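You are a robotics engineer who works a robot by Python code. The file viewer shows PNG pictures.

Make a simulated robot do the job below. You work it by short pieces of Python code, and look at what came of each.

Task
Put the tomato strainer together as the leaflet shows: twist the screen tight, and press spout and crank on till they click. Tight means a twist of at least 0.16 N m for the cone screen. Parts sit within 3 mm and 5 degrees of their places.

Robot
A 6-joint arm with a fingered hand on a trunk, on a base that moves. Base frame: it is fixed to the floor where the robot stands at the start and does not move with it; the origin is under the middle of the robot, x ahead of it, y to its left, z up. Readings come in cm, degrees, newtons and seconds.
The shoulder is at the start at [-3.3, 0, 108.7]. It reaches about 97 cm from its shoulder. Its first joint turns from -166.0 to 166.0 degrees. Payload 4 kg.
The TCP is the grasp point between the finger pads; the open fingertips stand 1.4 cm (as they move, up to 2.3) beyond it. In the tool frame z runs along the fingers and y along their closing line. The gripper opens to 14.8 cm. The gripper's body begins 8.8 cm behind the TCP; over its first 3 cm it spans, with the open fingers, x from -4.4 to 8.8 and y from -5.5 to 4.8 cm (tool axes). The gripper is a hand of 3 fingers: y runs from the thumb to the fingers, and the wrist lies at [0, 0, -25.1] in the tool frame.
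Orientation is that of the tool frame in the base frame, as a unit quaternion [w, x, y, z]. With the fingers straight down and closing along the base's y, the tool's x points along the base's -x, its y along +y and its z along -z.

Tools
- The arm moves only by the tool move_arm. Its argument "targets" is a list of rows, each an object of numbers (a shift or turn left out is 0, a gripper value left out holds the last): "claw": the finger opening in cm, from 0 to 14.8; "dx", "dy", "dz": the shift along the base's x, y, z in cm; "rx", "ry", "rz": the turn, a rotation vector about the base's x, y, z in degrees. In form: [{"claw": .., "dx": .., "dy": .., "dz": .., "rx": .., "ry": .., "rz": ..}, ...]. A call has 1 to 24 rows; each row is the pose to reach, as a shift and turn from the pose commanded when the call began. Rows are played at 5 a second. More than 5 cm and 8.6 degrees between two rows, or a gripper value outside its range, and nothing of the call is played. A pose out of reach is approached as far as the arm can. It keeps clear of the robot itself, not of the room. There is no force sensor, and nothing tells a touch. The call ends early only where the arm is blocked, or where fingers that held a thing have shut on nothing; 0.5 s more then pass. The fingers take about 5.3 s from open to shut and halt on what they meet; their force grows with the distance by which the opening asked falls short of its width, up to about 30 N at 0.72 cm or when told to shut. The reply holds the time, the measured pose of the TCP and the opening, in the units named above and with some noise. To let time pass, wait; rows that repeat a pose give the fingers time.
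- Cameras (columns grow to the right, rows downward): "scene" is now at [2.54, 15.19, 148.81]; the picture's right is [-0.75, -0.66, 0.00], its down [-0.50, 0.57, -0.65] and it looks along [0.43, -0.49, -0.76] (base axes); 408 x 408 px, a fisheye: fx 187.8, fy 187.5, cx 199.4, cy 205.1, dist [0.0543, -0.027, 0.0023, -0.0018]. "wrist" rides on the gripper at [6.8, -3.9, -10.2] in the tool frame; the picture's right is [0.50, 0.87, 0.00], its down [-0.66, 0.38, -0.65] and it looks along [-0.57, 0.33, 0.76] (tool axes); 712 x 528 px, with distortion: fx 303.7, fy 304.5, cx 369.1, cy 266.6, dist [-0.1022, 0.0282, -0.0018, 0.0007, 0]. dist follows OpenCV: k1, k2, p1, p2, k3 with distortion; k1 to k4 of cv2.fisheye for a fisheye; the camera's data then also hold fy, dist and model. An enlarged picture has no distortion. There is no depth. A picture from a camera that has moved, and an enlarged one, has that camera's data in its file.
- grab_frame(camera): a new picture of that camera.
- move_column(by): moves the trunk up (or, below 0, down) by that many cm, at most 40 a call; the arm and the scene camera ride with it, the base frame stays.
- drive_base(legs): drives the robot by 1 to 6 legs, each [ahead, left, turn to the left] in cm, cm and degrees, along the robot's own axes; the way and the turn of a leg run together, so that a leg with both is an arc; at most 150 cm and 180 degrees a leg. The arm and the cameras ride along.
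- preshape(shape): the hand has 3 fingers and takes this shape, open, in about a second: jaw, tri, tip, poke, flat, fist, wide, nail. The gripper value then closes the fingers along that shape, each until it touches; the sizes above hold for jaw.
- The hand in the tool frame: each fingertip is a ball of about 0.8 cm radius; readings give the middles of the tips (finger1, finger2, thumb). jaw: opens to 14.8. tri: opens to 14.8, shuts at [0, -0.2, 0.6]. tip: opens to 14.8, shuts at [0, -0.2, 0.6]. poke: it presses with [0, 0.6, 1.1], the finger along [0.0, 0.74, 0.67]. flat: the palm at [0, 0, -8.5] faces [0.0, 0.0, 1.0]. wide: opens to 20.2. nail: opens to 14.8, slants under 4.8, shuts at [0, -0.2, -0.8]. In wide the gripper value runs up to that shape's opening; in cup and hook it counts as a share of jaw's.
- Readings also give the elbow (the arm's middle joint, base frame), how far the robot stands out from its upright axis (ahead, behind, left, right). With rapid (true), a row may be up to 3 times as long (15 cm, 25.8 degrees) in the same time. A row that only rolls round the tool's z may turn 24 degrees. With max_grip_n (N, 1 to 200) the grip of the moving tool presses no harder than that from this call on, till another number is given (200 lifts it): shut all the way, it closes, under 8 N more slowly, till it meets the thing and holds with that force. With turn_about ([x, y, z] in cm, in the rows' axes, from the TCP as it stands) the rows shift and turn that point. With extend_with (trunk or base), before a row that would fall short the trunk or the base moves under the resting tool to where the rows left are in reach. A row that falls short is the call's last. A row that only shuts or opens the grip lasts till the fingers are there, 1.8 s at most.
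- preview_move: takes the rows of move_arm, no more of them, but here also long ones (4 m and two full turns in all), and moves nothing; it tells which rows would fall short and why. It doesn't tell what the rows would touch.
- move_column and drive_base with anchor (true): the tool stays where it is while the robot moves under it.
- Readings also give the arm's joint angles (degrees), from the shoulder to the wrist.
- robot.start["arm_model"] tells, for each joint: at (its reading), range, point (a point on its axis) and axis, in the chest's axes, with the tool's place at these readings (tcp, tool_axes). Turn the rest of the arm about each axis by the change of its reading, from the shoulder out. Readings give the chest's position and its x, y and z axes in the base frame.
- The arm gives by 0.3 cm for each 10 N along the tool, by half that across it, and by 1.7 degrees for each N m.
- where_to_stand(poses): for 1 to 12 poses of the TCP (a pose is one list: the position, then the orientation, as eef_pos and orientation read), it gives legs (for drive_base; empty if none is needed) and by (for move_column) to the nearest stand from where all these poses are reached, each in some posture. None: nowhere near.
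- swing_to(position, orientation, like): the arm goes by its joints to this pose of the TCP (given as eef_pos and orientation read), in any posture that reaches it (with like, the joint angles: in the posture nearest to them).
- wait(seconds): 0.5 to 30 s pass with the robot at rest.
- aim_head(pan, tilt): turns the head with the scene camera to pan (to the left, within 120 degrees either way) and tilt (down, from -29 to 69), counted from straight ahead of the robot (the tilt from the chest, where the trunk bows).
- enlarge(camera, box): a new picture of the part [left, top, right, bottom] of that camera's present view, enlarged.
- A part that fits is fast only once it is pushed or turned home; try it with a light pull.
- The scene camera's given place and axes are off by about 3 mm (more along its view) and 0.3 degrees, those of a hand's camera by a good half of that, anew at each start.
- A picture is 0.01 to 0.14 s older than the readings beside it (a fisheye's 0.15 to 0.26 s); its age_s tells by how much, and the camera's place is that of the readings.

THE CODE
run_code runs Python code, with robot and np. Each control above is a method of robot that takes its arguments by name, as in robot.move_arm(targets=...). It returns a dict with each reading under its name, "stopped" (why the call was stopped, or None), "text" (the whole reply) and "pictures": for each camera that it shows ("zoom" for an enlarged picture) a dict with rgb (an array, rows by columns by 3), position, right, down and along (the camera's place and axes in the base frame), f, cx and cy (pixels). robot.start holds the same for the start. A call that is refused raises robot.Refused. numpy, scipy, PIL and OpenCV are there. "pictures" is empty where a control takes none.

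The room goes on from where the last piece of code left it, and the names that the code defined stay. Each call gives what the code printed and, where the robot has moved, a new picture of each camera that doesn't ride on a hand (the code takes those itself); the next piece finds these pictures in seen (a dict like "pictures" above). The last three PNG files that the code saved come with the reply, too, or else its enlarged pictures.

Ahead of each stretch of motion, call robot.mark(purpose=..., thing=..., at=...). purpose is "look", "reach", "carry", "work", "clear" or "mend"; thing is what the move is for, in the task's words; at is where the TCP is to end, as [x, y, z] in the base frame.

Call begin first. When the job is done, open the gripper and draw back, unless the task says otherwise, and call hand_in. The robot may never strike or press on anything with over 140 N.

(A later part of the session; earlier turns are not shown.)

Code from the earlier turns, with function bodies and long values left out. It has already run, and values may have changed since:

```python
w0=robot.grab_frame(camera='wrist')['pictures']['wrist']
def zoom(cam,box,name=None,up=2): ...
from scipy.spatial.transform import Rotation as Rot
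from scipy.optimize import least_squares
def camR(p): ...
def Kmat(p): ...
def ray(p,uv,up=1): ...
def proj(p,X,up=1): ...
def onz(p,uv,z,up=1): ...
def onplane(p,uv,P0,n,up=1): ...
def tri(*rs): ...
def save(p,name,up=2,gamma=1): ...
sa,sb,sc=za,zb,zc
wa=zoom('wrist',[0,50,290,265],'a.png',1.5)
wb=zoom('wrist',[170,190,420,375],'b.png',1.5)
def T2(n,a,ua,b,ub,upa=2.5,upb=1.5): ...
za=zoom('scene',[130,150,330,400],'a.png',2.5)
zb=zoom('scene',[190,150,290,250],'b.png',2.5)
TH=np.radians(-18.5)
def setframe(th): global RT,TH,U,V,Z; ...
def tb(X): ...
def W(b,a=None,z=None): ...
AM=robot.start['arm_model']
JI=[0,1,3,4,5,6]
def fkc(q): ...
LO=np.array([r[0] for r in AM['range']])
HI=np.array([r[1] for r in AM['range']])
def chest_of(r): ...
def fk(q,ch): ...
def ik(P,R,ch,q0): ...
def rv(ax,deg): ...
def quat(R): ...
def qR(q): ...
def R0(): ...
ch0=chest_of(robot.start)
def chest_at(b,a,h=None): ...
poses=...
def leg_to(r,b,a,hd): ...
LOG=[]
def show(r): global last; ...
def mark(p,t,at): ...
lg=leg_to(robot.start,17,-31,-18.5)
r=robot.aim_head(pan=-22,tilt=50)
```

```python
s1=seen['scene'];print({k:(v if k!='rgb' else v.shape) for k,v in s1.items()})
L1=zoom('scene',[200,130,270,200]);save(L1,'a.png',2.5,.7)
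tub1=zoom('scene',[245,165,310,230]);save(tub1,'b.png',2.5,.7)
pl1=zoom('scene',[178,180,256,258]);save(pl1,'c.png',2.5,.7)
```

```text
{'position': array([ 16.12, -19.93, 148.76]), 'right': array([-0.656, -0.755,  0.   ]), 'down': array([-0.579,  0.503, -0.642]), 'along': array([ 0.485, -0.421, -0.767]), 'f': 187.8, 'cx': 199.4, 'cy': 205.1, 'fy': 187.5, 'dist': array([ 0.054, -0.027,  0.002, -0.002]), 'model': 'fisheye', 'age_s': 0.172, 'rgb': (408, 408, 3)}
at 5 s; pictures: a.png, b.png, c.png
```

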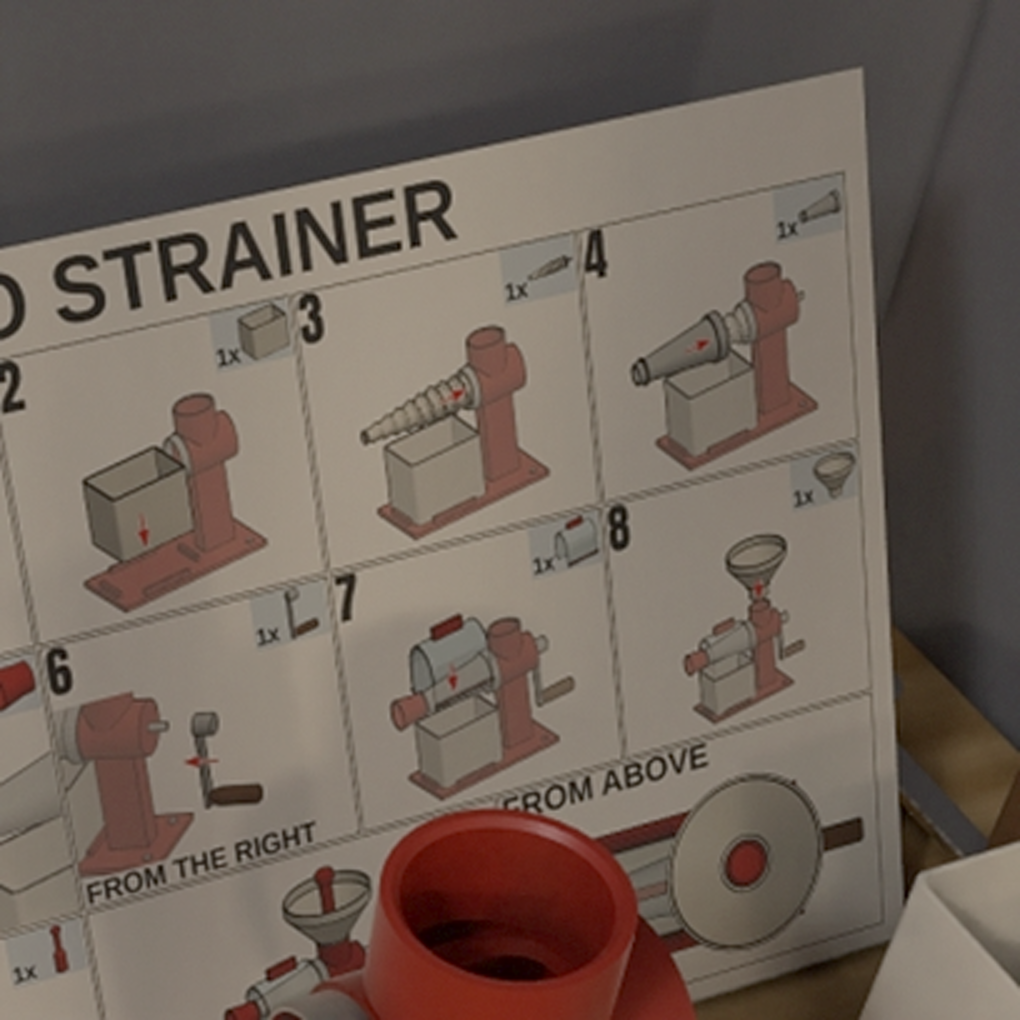

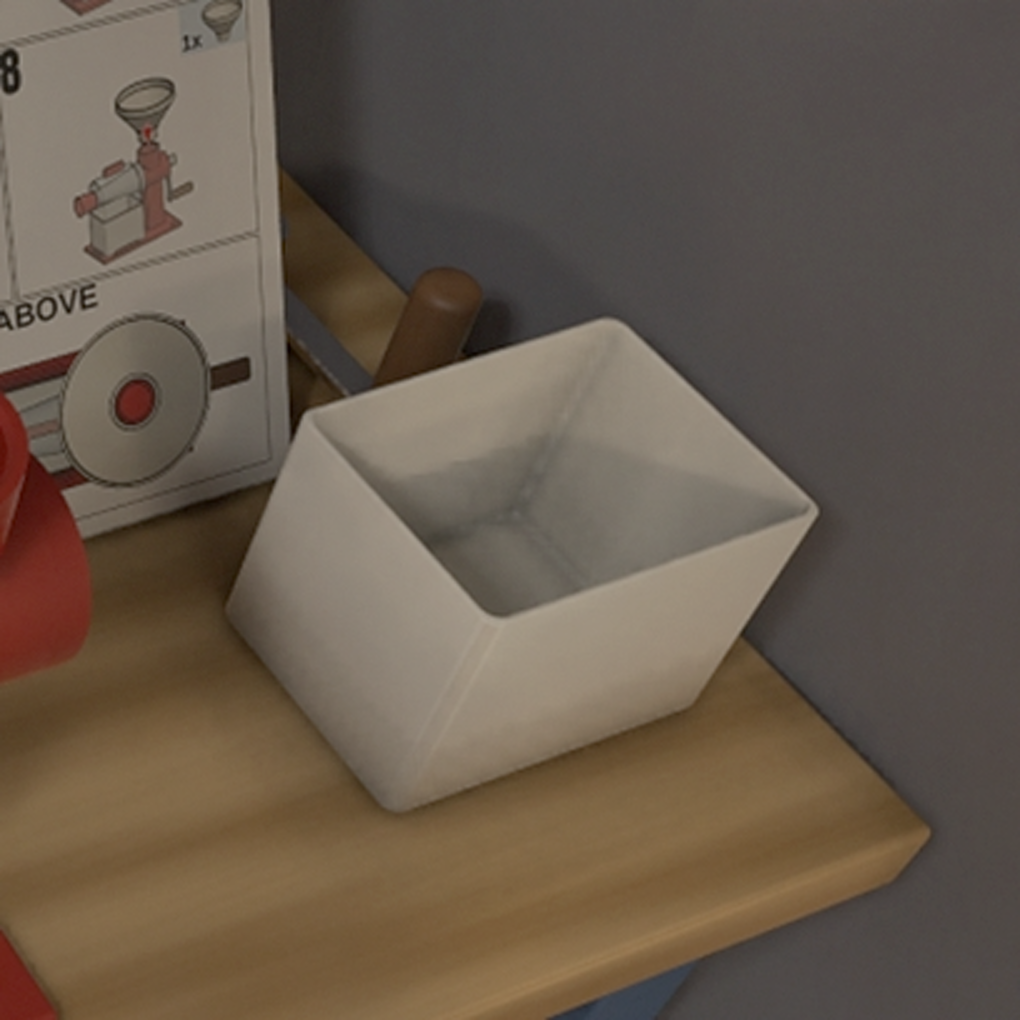

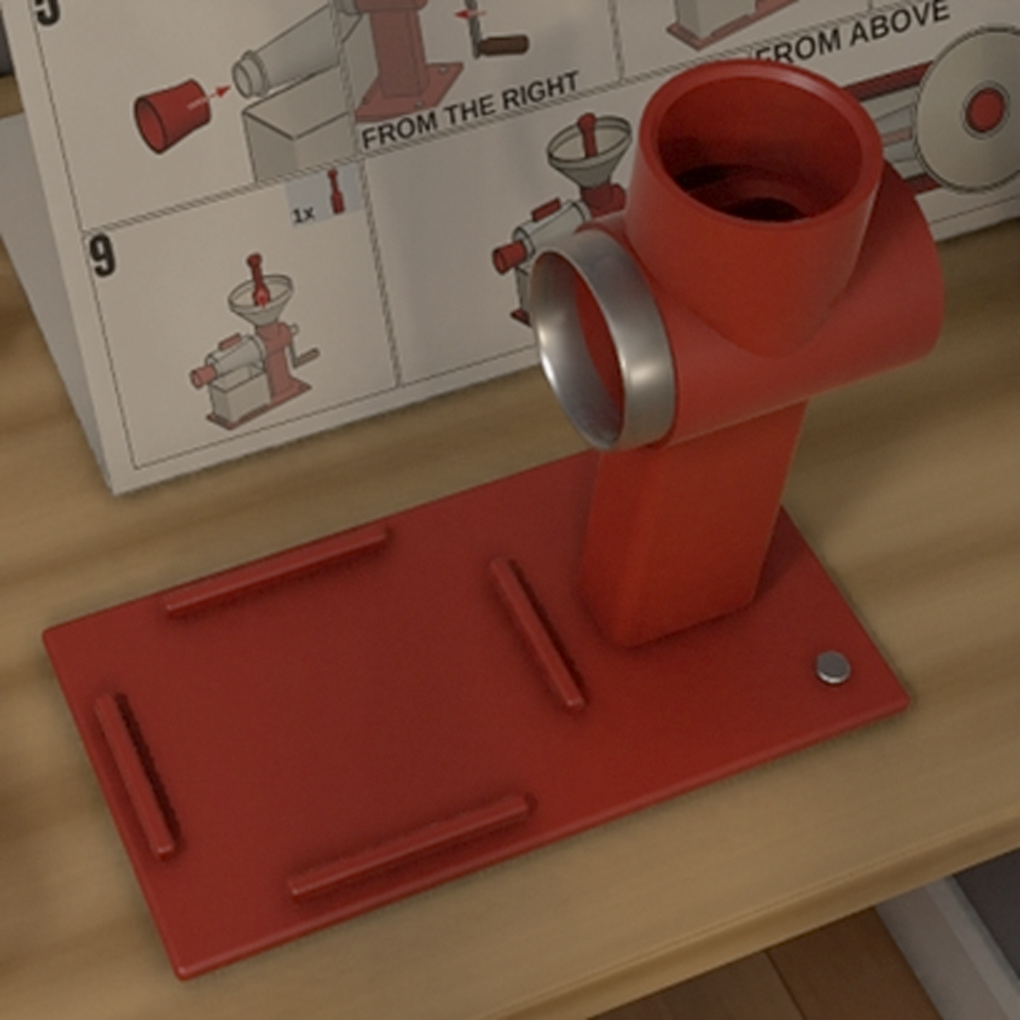

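```python
w1=robot.grab_frame(camera='wrist')['pictures']['wrist'];save(w1,'a.png',1.5,.7)
lf1=zoom('scene',[88,180,158,250]);save(lf1,'b.png',2.5,.7)
md1=zoom('scene',[135,160,200,225]);save(md1,'c.png',2.5,.7)
```

```text
at 5 s; pictures: a.png, b.png, c.png
```

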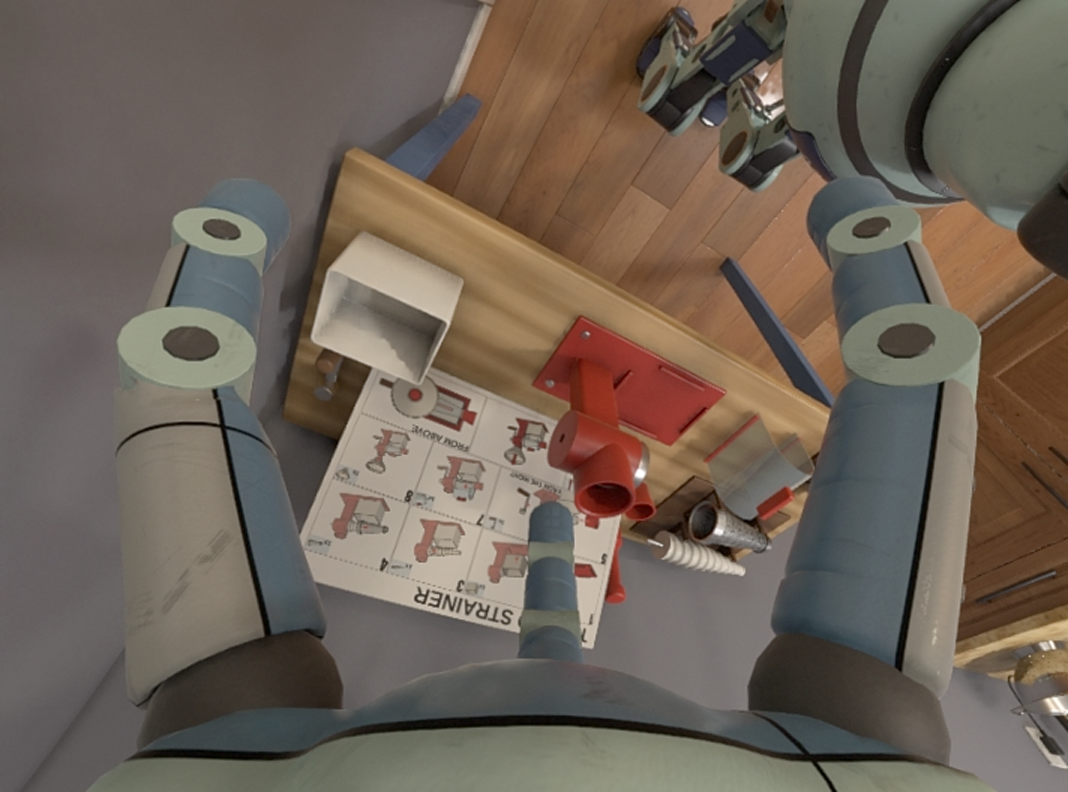

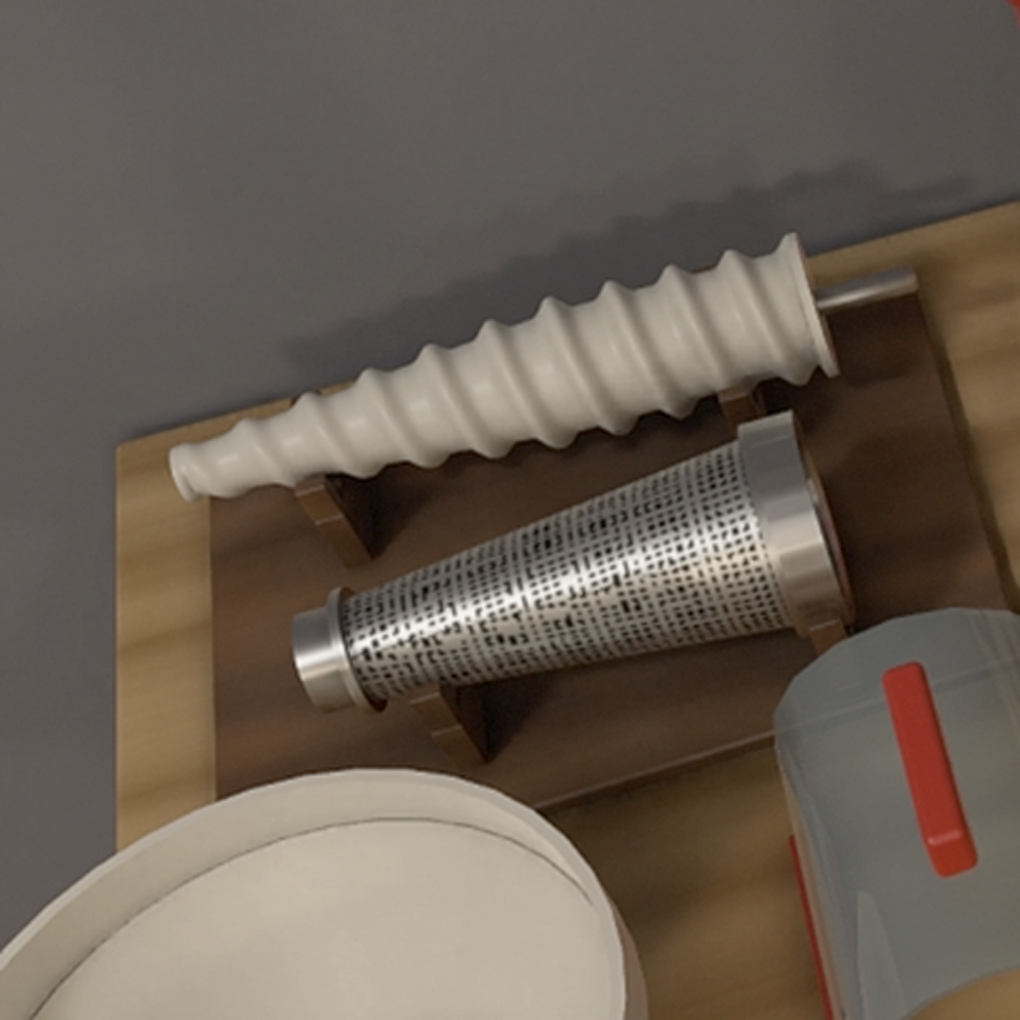

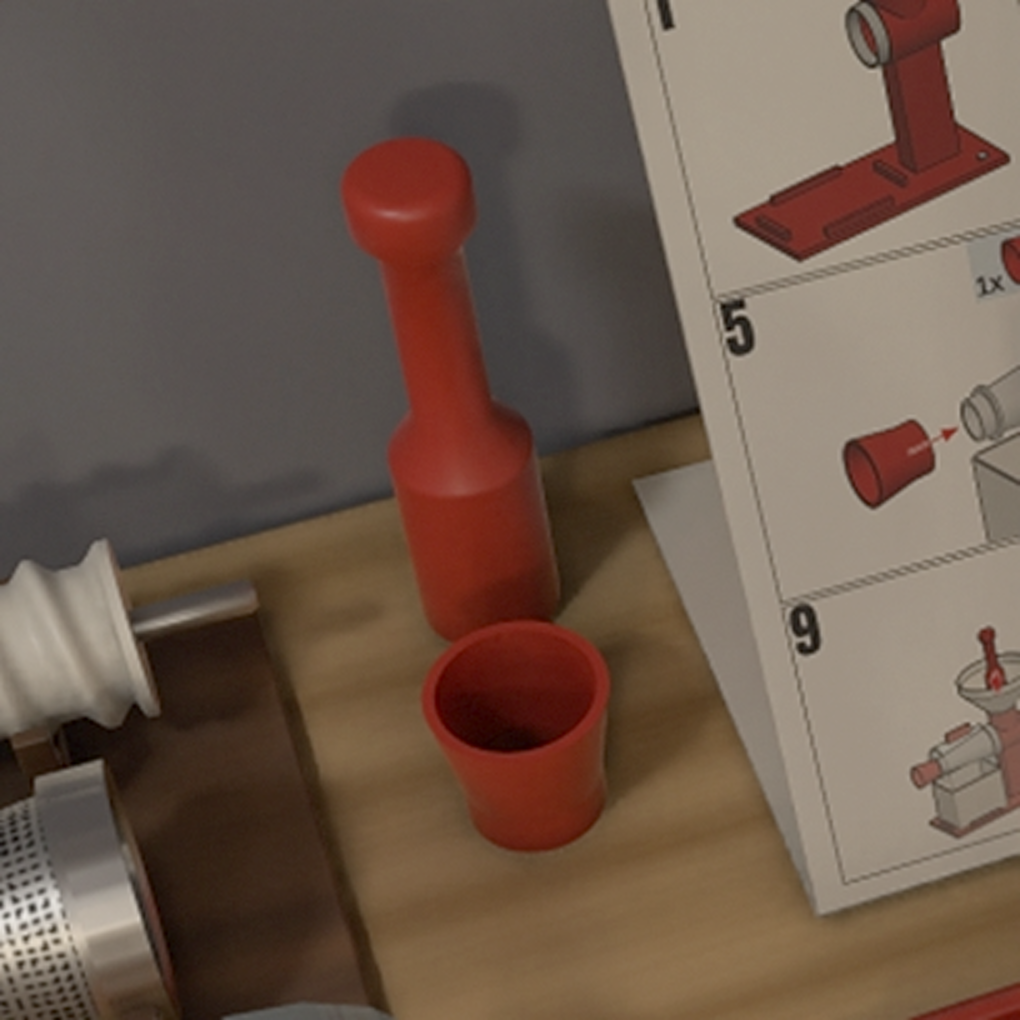

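```python
wt1=zoom('wrist',[170,145,340,275]);save(wt1,'a.png',1.5,.7)
wp1=zoom('wrist',[325,205,515,350]);save(wp1,'b.png',1.5,.7)
wl1=zoom('wrist',[390,270,570,405]);save(wl1,'c.png',1.5,.7)
print(wt1['rgb'].shape,wp1['rgb'].shape)
for p in (s1,L1,tub1,pl1,lf1,md1,w1,wt1,wp1,wl1): print(p['position'],np.round(p['along'],4).tolist())
```

```text
(526, 712, 3) (526, 712, 3)
[ 16.12 -19.93 148.76] [0.4846, -0.4211, -0.7667]
[ 16.12 -19.93 148.76] [0.4846, -0.4211, -0.7667]
[ 16.12 -19.93 148.76] [0.4846, -0.4211, -0.7667]
[ 16.12 -19.93 148.76] [0.4846, -0.4211, -0.7667]
[ 16.12 -19.93 148.76] [0.4846, -0.4211, -0.7667]
[ 16.12 -19.93 148.76] [0.4846, -0.4211, -0.7667]
[  4.05 -71.15 133.12] [0.6426, 0.1242, -0.7561]
[  4.05 -71.15 133.12] [0.6426, 0.1242, -0.7561]
[  4.05 -71.15 133.12] [0.6426, 0.1242, -0.7561]
[  4.05 -71.15 133.12] [0.6426, 0.1242, -0.7561]
at 5 s; pictures: a.png, b.png, c.png
```

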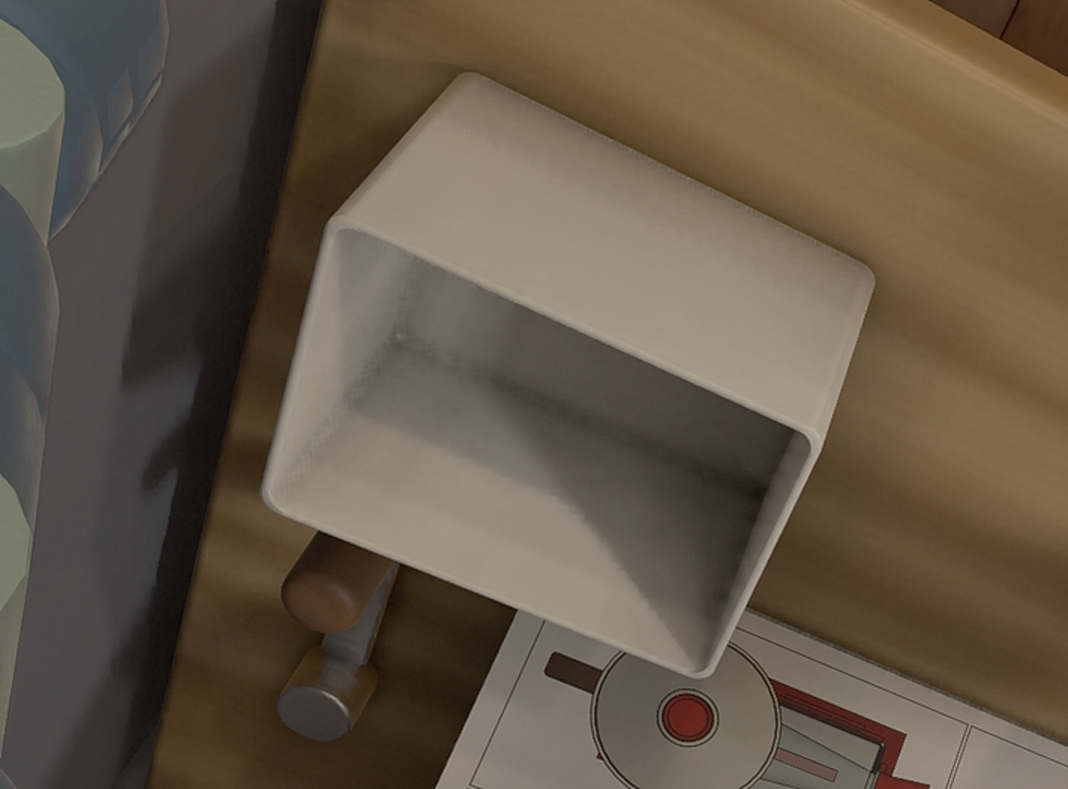

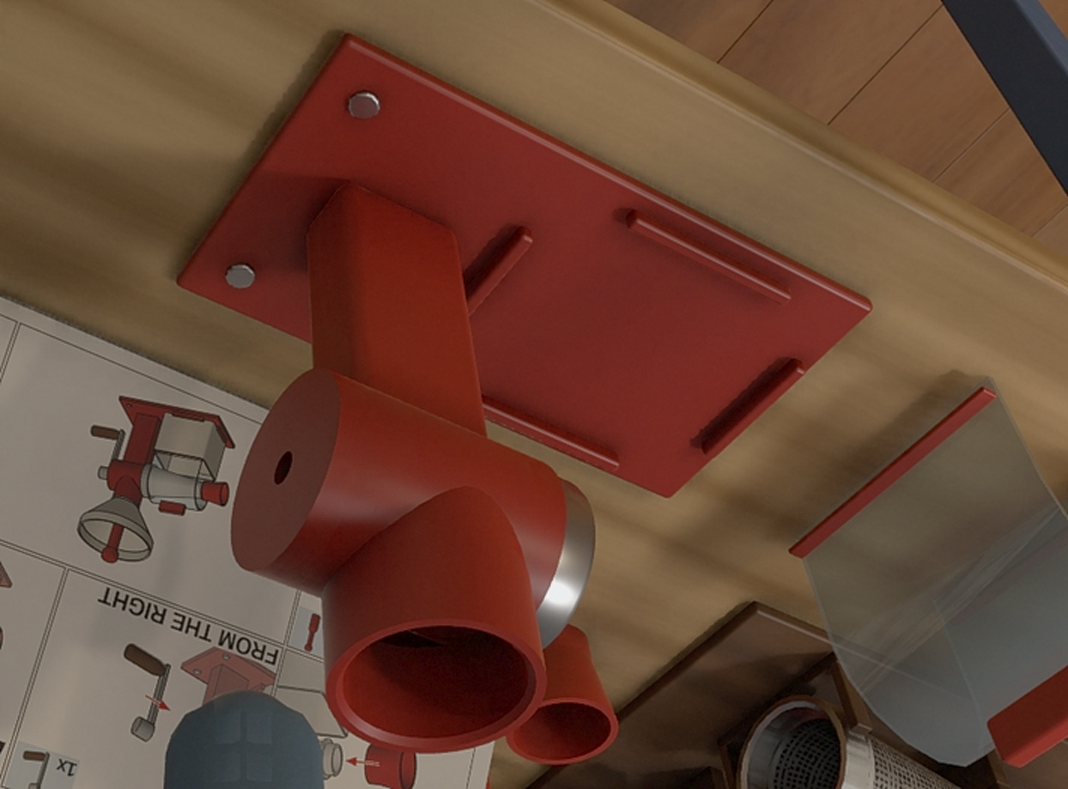

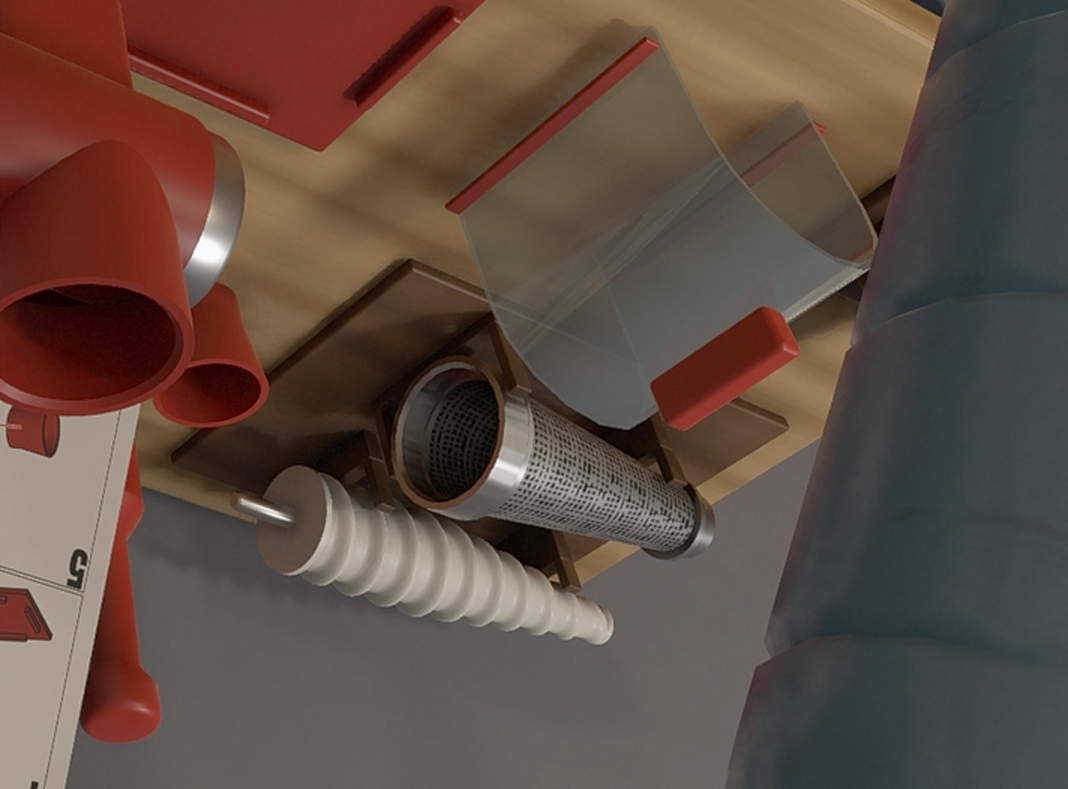

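```python
def upof(p): return 2.5 if p['rgb'].shape[1]==408 else 1.5
def camname(p): return 'scene' if p['rgb'].shape[1]==408 else 'wrist'
def shot(p): return (camname(p),)+tuple(np.round(p.get('pos0',p['position']),2))
MOUNT={'scene':np.zeros(6),'wrist':np.zeros(6)};SHOT={}
def cor(p,mount=None,shots=None):
    if 'pos0' in p: return p
    mount=mount or MOUNT; shots=SHOT if shots is None else shots
    m=mount[camname(p)]+shots.get(shot(p),0);R=camR(p)
    q=dict(p);q['pos0']=p['position'];q['position']=p['position']+R@m[:3]
    R2=R@Rot.from_rotvec(np.radians(m[3:])).as_matrix();q['right'],q['down'],q['along']=R2.T
    return q
OBS=dict(
 screw=[(sc,(538,668)),(wa,(507,177)),(pl1,(832,665)),(wp1,(363,105))],
 nl=[(sc,(138,872)),(wa,(978,517)),(pl1,(183,972)),(wp1,(870,308))],
 fl=[(sb,(666,759)),(wa,(851,647)),(pl1,(47,636)),(wp1,(668,495))],
 nr=[(sc,(589,684)),(wa,(483,106)),(pl1,(906,700)),(wp1,(346,38))],
 spout=[(sb,(459,507)),(wb,(142,371)),(md1,(516,689)),(wl1,(211,392))],
 neck=[(sc,(492,221)),(wa,(152,527)),(pl1,(760,145)),(wp1,(437,686))],
 shaft=[(sa,(768,236)),(wb,(191,495)),(lf1,(913,279)),(wl1,(236,503))],
 atip=[(sa,(150,421)),(wb,(545,684)),(lf1,(180,474)),(wl1,(605,626))],
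 leafL=[(sb,(709,631)),(wb,(111,161)),(pl1,(135,467))],
 leafdot=[(tub1,(135,403)),(wt1,(688,718))],
 ghn=[(sb,(470,757)),(wb,(538,382)),(lf1,(946,838)),(wl1,(790,345))],
 ghf=[(sb,(394,652)),(wb,(449,441)),(lf1,(902,667)),(wl1,(673,422))],
 tubnl=[(sc,(838,391)),(tub1,(497,619)),(wt1,(819,437))],
 tubfl=[(sc,(705,296)),(tub1,(305,413)),(wt1,(706,675))],
 tubfr=[(tub1,(614,319)),(wt1,(265,503))],
 tubnr=[(tub1,(816,511)),(wt1,(333,221))],
 ptop=[(sb,(363,116)),(md1,(407,181)),(wl1,(121,719))],
)
def BA(verbose=True):
    names=list(OBS);shots=sorted({shot(p) for n in names for p,_ in OBS[n]})
    X0=np.array([tri(*[ray(cor(p),uv,upof(p)) for p,uv in OBS[n]])[0] for n in names])
    sig={'scene':np.array([.25,.25,.4,.25,.25,.25]),'wrist':np.array([.14,.14,.22,.14,.14,.14])}
    ss=np.array([.04,.04,.04,.05,.05,.05])
    def un(x):
        return {'scene':x[:6],'wrist':x[6:12]},{s:x[12+6*i:18+6*i] for i,s in enumerate(shots)},x[12+6*len(shots):].reshape(-1,3)
    def f(x):
        m,sh,X=un(x);res=[m['scene']/sig['scene'],m['wrist']/sig['wrist']]+[sh[s]/ss for s in shots];c={}
        for n,Xi in zip(names,X):
            for p,uv in OBS[n]:
                if id(p) not in c: q=cor(p,m,sh);c[id(p)]=(q,np.stack([q['right'],q['down'],q['along']],1))
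                q,Rc=c[id(p)];v=(Xi-q['position'])@Rc
                res.append(((np.array([v[0]/v[2]*q['f']+q['cx'],v[1]/v[2]*q['f']+q['cy']])+.5)*upof(p)-.5-uv)/2.0)
        return np.concatenate(res)
    s=least_squares(f,np.r_[np.zeros(12+6*len(shots)),X0.ravel()],loss='soft_l1',f_scale=1.5)
    m,sh,X=un(s.x);MOUNT.update(m);SHOT.update(sh)
    sd=np.sqrt(np.diag(np.linalg.inv(s.jac.T@s.jac)))
    print(m,sd[:12]);k=12+6*len(shots)
    for i,(n,Xi) in enumerate(zip(names,X)):
        e=s.fun[k:k+2*len(OBS[n])]*2;k+=2*len(OBS[n])
        if verbose: print(n,tb(Xi).round(2),sd[12+6*len(shots)+3*i:][:3].round(2),np.hypot(e[::2],e[1::2]).round(1))
    if verbose:
        for s_ in shots: print(s_[0],sh[s_])
    return dict(zip(names,X))
print(wt1.keys())
PT=BA()
```

```text
dict_keys(['position', 'right', 'down', 'along', 'f', 'cx', 'cy', 'age_s', 'rgb'])
{'scene': array([ 0.331, -0.148,  0.161,  0.251,  0.133, -0.356]), 'wrist': array([ 0.04 ,  0.04 ,  0.135, -0.038,  0.068,  0.04 ])} [0.233 0.183 0.214 0.127 0.145 0.106 0.13  0.131 0.201 0.118 0.113 0.091]
screw [ 52.46 -46.76  83.31] [0.23 0.18 0.25] [2.5 1.7 0.9 0.4]
nl [ 50.76 -23.5   82.83] [0.22 0.18 0.25] [1.7 1.  0.8 2.4]
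fl [ 63.52 -23.56  82.74] [0.24 0.19 0.26] [2.2 1.1 0.4 2.7]
nr [ 50.67 -48.58  82.82] [0.22 0.18 0.25] [1.  2.3 0.4 1.3]
spout [ 75.74 -21.27  87.27] [0.26 0.2  0.26] [1.7 2.6 0.3 1.4]
neck [ 56.97 -42.8  104.7 ] [0.21 0.17 0.22] [0.6 3.1 4.  0.6]
shaft [ 81.95 -15.03  87.57] [0.29 0.21 0.28] [3.1 1.8 1.1 3.7]
atip [82.16  9.92 87.67] [0.3  0.22 0.28] [0.9 2.9 1.3 1.3]
leafL [ 68.55 -28.5   83.33] [0.28 0.22 0.31] [1.5 0.9 0.8]
leafdot [ 69.62 -62.98  86.89] [0.27 0.21 0.28] [0.7 0.7]
ghn [ 54.6  -11.29  94.7 ] [0.22 0.19 0.23] [0.1 5.  1.5 0.8]
ghf [ 60.32 -11.43  94.76] [0.22 0.19 0.23] [1.  0.4 1.2 0.8]
tubnl [ 53.18 -63.43  92.51] [0.23 0.18 0.25] [6.5 2.4 1. ]
tubfl [ 62.66 -63.41  92.46] [0.25 0.19 0.26] [0.6 3.2 2.9]
tubfr [ 62.61 -75.93  92.47] [0.26 0.22 0.28] [0.1 0.1]
tubnr [ 53.2  -75.94  92.46] [0.24 0.21 0.29] [3.3 2. ]
ptop [ 83.99 -22.13  99.4 ] [0.27 0.21 0.25] [1.2 0.2 1.2]
scene [ 0.001  0.001  0.002 -0.     0.009 -0.005]
scene [ 0.006 -0.004 -0.001  0.009 -0.004 -0.006]
wrist [-0.002 -0.004 -0.006  0.005  0.003  0.003]
wrist [ 0.005  0.007  0.01  -0.009  0.006  0.002]
at 5 s; pictures: none, as the robot has not moved
```

```python
for n in ('screw','nl','neck','spout'):
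    o=OBS[n]
    for i,j,l in ((0,1,'s0w0'),(2,3,'s1w1'),(1,3,'w0w1'),(0,2,'s0s1')):
        X,e=tri(*[ray(o[k][0],o[k][1],upof(o[k][0])) for k in (i,j)]);print(n,l,tb(X).round(2),e)
```

```text
screw s0w0 [ 53.76 -47.77  81.09] [0.19, 0.19]
screw s1w1 [ 52.8  -46.51  82.17] [0.2, 0.2]
screw w0w1 [ 52.43 -46.94  83.39] [0.04, 0.04]
screw s0s1 [ 52.32 -46.28  82.62] [0.07, 0.07]
nl s0w0 [ 51.77 -23.58  81.04] [0.08, 0.08]
nl s1w1 [ 51.03 -22.88  81.96] [0.17, 0.17]
nl w0w1 [ 50.66 -23.78  83.06] [0.02, 0.02]
nl s0s1 [ 50.66 -22.82  82.34] [0.02, 0.02]
neck s0w0 [ 58.31 -43.63 103.4 ] [0.25, 0.25]
neck s1w1 [ 57.3  -42.47 104.08] [0.23, 0.23]
neck w0w1 [ 56.79 -43.01 104.87] [0.01, 0.01]
neck s0s1 [ 56.78 -42.23 104.29] [0.06, 0.06]
spout s0w0 [ 77.22 -21.36  85.87] [0.11, 0.11]
spout s1w1 [ 76.28 -20.72  86.47] [0.13, 0.13]
spout w0w1 [ 75.42 -21.62  87.48] [0.02, 0.02]
spout s0s1 [ 75.6  -20.64  87.03] [0.02, 0.02]
at 5 s; pictures: none, as the robot has not moved
```

```python
from scipy.spatial.transform import Slerp
from scipy.interpolate import PchipInterpolator
print('table right edge',tb(onz(cor(wt1),(325,0),82.3,1.5)),tb(onz(cor(wt1),(147,788),82.3,1.5)),'corner',tb(onz(cor(tub1),(930,831),82.3,2.5)))
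print('skirting',tb(onz(cor(w1),(492,8),0,1.5)),tb(onz(cor(w1),(457,97),0,1.5)))
print('leaflet top R',tb(tri(ray(cor(L1),(862,68),2.5),ray(cor(w1),(592,648),1.5))[0]))
CMD=[np.array(last['eef_pos'],float),qR(last['orientation'])]
def plan(wps,v=4.0,w=7.5,ease=True,start=None):
    """wps: list of (P,R[,claw[,speed]]) -> dense poses; smooth curve through the waypoints"""
    P0,Rs=start or CMD
    Ps=[P0]+[np.array(x[0],float) for x in wps];Rl=[Rs]+[x[1] for x in wps]
    cl=[None]+[(x[2] if len(x)>2 else None) for x in wps]
    t=[0]
    for i in range(1,len(Ps)):
        vi=wps[i-1][3] if len(wps[i-1])>3 else v
        t.append(t[-1]+max(np.linalg.norm(Ps[i]-Ps[i-1])/vi,np.degrees(Rot.from_matrix(Rl[i]@Rl[i-1].T).magnitude())/w,1e-3))
    t=np.array(t);pc=PchipInterpolator(t,tb(np.array(Ps)));sl=Slerp(t,Rot.from_matrix(np.array(Rl)))
    T=t[-1]
    if ease and T>2:
        n=int(np.ceil(T+1));d=np.ones(n);d[0]=.55;d[-1]=.45
    else: n=int(np.ceil(T-1e-6));d=np.ones(max(n,1))
    ts=np.minimum(np.cumsum(d)/d.sum()*T,T)
    out=[]
    for x in ts:
        i=min(max(np.searchsorted(t,x-1e-9),1),len(t)-1)
        out.append((W(pc(x)),sl(x).as_matrix(),cl[i]))
    return out
def torows(ps):
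    rows=[]
    for P,R,c in ps:
        d=P-CMD[0];r=np.degrees(Rot.from_matrix(R@CMD[1].T).as_rotvec())
        row=dict(zip(('dx','dy','dz','rx','ry','rz'),[round(float(x),3) for x in np.r_[d,r]]))
        if c is not None: row['claw']=float(c)
        rows.append(row)
    return rows
def check(ps,every=3):
    q=np.array(last['joint angles']);ch=chest_of(last)
    for i,(P,R,c) in enumerate(ps):
        q,e,ok=ik(P,R,ch,q)
        if i%every==0 or i==len(ps)-1 or not ok or e>.05: print(i,tb(P).round(1),q.round(0),round(e,2),ok,'wrist',tb(P-25.1*R[:,2]).round(1))
def play(ps,**kw):
    k=int(np.ceil(len(ps)/24));n=int(np.ceil(len(ps)/k))
    for i in range(0,len(ps),n):
        part=ps[i:i+n];r=robot.move_arm(targets=torows(part),**kw)
        CMD[0],CMD[1]=part[-1][0].copy(),part[-1][1].copy()
        show(r)
        print('  err',tb(np.array(r['eef_pos'])-CMD[0]).round(2),tb(np.degrees(Rot.from_matrix(qR(r['orientation'])@CMD[1].T).as_rotvec())).round(2))
        if r['stopped']: print(r['text']);break
    return r
def go(wps,v=4.0,w=7.5,ease=True,**kw): return play(plan(wps,v,w,ease),**kw)
Rtub=rv(Z,-90)@R0()
p1=plan([(W(50,-64,114),R0(),13.4)]);check(p1)
p2=plan([(W(57.9,-69,100),Rtub)],start=p1[-1][:2]);check(p2)
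print(robot.preview_move(targets=torows(p1))['text'])
```

```text
table right edge [ 53.297 -79.923  82.3  ] [ 87.867 -80.058  82.3  ] corner [ 45.893 -79.905  82.3  ]
skirting [ 30.283 -80.168   0.   ] [ 50.994 -80.186   0.   ]
leaflet top R [ 56.585 -46.884 122.772]
0 [ 34.  -62.5 122.4] [  65.   -7.    0.   97.    8.   86. -151.] 0.0 True wrist [ 34.  -62.5 147.5]
3 [ 38.2 -62.9 120.2] [  59.   -4.    0.   96.    8.   83. -123.] 0.0 True wrist [ 38.2 -62.9 145.3]
6 [ 42.4 -63.3 118. ] [ 53.   0.   0.  94.   8.  80. -95.] 0.0 True wrist [ 42.4 -63.3 143.1]
9 [ 46.6 -63.7 115.8] [ 49.   5.   0.  91.   7.  78. -69.] 0.0 True wrist [ 46.6 -63.7 140.9]
12 [ 50. -64. 114.] [ 45.   9.   0.  87.   7.  77. -47.] 0.0 True wrist [ 50.  -64.  139.1]
0 [ 50.4 -64.2 113.4] [ 45.  10.   0.  87.   7.  76. -43.] 0.0 True wrist [ 50.4 -64.2 138.5]
3 [ 52.3 -65.5 109.9] [ 44.  15.   0.  87.   7.  72. -20.] 0.0 True wrist [ 52.3 -65.5 135. ]
6 [ 54.3 -66.7 106.4] [43. 19.  0. 85.  7. 69.  3.] 0.0 True wrist [ 54.3 -66.7 131.5]
9 [ 56.3 -68.  102.9] [42. 25.  0. 83.  7. 66. 26.] 0.0 True wrist [ 56.3 -68.  128. ]
12 [ 57.9 -69.  100. ] [42. 29.  0. 80.  7. 64. 45.] 0.0 True wrist [ 57.9 -69.  125.1]
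every row is in reach
fingertips at the last pose, as now bent (base frame): [[33.3, -71.1, 113.4], [28.8, -84.6, 113.4], [19.3, -73.9, 113.4]]
at 5 s; pictures: scene
```

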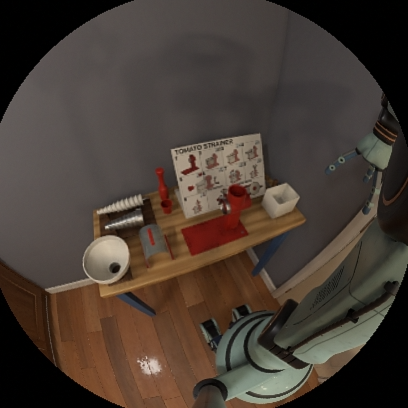

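```python
def zoomat(cam,X,half,name=None,gamma=.7):
    """enlarge around a 3D point; half = half width in cm"""
    p=robot.grab_frame(camera=cam)['pictures'][cam];uv=proj(cor(p),X)[0];H,Wd=p['rgb'].shape[:2]
    c=(np.array(X)-p['position']);dep=np.linalg.norm(c) if cam=='scene' else c@p['along']
    h=max(half*p['f']/dep,Wd/12.);h=min(h,Wd/2);hv=h*H/Wd
    u=np.clip(uv[0],h,Wd-h);v=np.clip(uv[1],hv,H-hv)
    z=zoom(cam,[u-h,v-hv,u+h,v+hv]);z['tcp']=np.array(last['eef_pos']);z['Rt']=qR(last['orientation']);z['cmd']=(CMD[0].copy(),CMD[1].copy())
    if name: save(z,name,upof(z),gamma)
    return z
def grab(cam,name=None):
    z=robot.grab_frame(camera=cam)['pictures'][cam];z['tcp']=np.array(last['eef_pos']);z['Rt']=qR(last['orientation']);z['cmd']=(CMD[0].copy(),CMD[1].copy())
    if name: save(z,name,upof(z),.7)
    return z
mark('reach','tub',W(57.9,-69,91))
play(p1)
w2=grab('wrist');wt2=zoomat('wrist',W(60,-70,90),14,'a.png')
play(p2)
w3=grab('wrist','b.png')
h3=zoomat('scene',W(58,-69,99),17,'c.png')
```

```text
t 7.8 stopped None tcp(b,a,z) [ 49.89 -64.04 113.99] rot [0.1 0.1 0.1] w 13.2 q [45.4, 9.5, 0.0, 87.5, 6.7, 76.7, -47.2]
  tips [[6.54, 3.72, 0.63], [-6.49, 3.72, 0.54], [-0.04, -7.48, 0.62]] base [5.7, -35.88, -19.0] chest [-0.03, -33.53, 109.15]
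  err [-0.11 -0.04 -0.01] [0.07 0.09 0.11]
t 10.8 stopped None tcp(b,a,z) [ 57.86 -68.91 100.01] rot [ -0.1  -0.1 -89.8] w 13.2 q [41.6, 28.8, 0.0, 80.1, 6.8, 64.2, 45.3]
  tips [[6.54, 3.72, 0.63], [-6.49, 3.72, 0.54], [-0.04, -7.48, 0.62]] base [5.7, -35.88, -19.0] chest [-0.04, -33.52, 109.14]
  err [-0.04  0.09  0.01] [-0.11 -0.02  0.2 ]
at 11 s; pictures: scene, a.png, b.png, c.png
```

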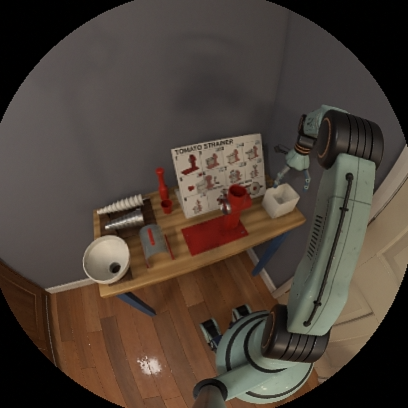

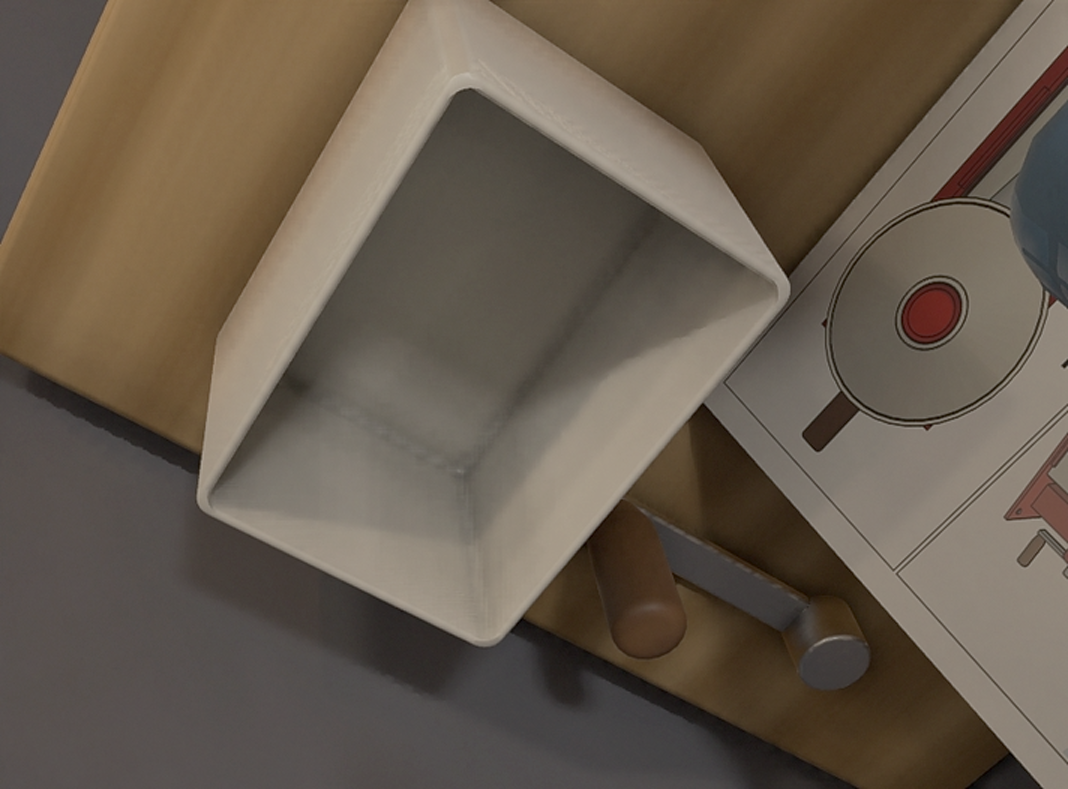

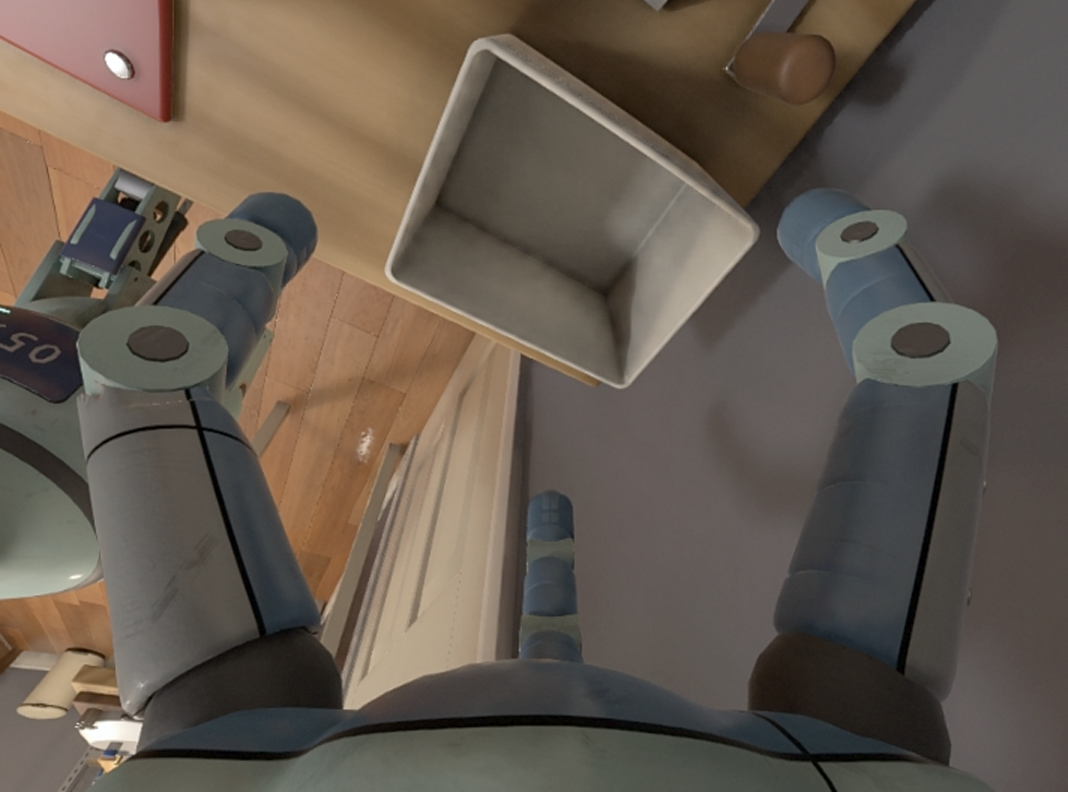

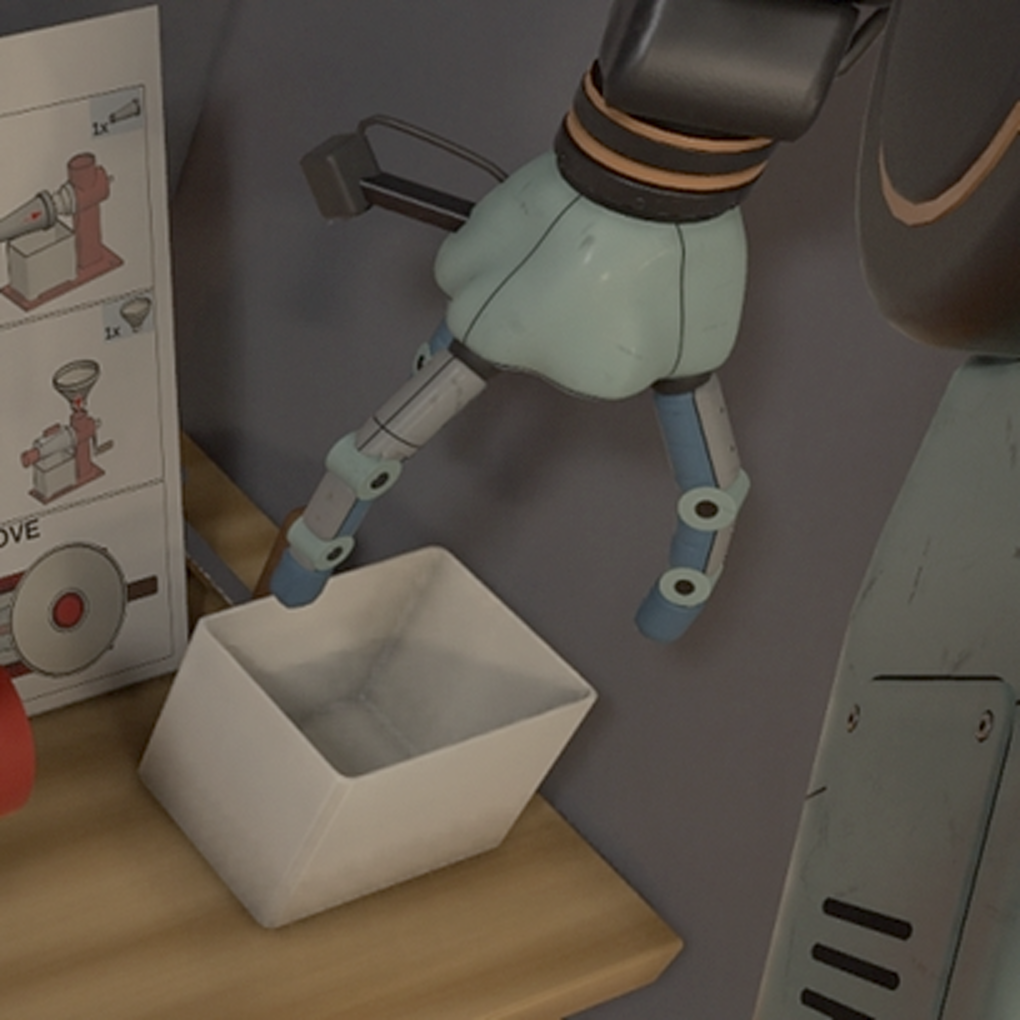

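```python
w0['tcp']=np.array(robot.start['eef_pos']);w0['Rt']=qR(robot.start['orientation'])
w1['tcp']=np.array(LOG[1]['eef_pos']);w1['Rt']=qR(LOG[1]['orientation'])
for p in (w0,w1,w2,wt2,w3):
    print((p['position']-p['tcp'])@p['Rt'],np.degrees(Rot.from_matrix(p['Rt'].T@camR(p)).as_rotvec()))
    if 'cmd' in p: print('   cmd',(p['position']-p['cmd'][0])@p['cmd'][1],np.degrees(Rot.from_matrix(p['cmd'][1].T@camR(p)).as_rotvec()))
for i in range(3):
    g=robot.grab_frame(camera='wrist');print(g['text'][:200],g['pictures']['wrist']['position'],g['pictures']['wrist']['right'].tolist())
wt3=zoomat('wrist',W(58,-69.7,92),10,'a.png')
ws3=zoom('wrist',[0,0,160,119]);save(ws3,'b.png',1.5,.7)
save(w2,'c.png',1.5,.7)
```

```text
[  6.78  -3.92 -10.34] [-36.894 -21.338  57.365]
[  6.725  -3.865 -10.29 ] [-37.025 -21.352  57.295]
[  6.747  -3.847 -10.276] [-36.896 -21.463  57.318]
   cmd [  6.689  -3.955 -10.28 ] [-36.792 -21.411  57.212]
[  6.747  -3.847 -10.276] [-36.896 -21.463  57.318]
   cmd [  6.689  -3.955 -10.28 ] [-36.792 -21.411  57.212]
[  6.802  -3.914 -10.176] [-36.904 -21.407  57.531]
   cmd [  6.741  -4.044 -10.18 ] [-37.022 -21.266  57.376]
taken [ 40.69 -82.11 110.18] [0.1994, -0.9799, 0.0016]
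taken [ 40.69 -82.11 110.18] [0.1994, -0.9799, 0.0016]
taken [ 40.69 -82.11 110.18] [0.1994, -0.9799, 0.0016]
at 11 s; pictures: a.png, b.png, c.png
```

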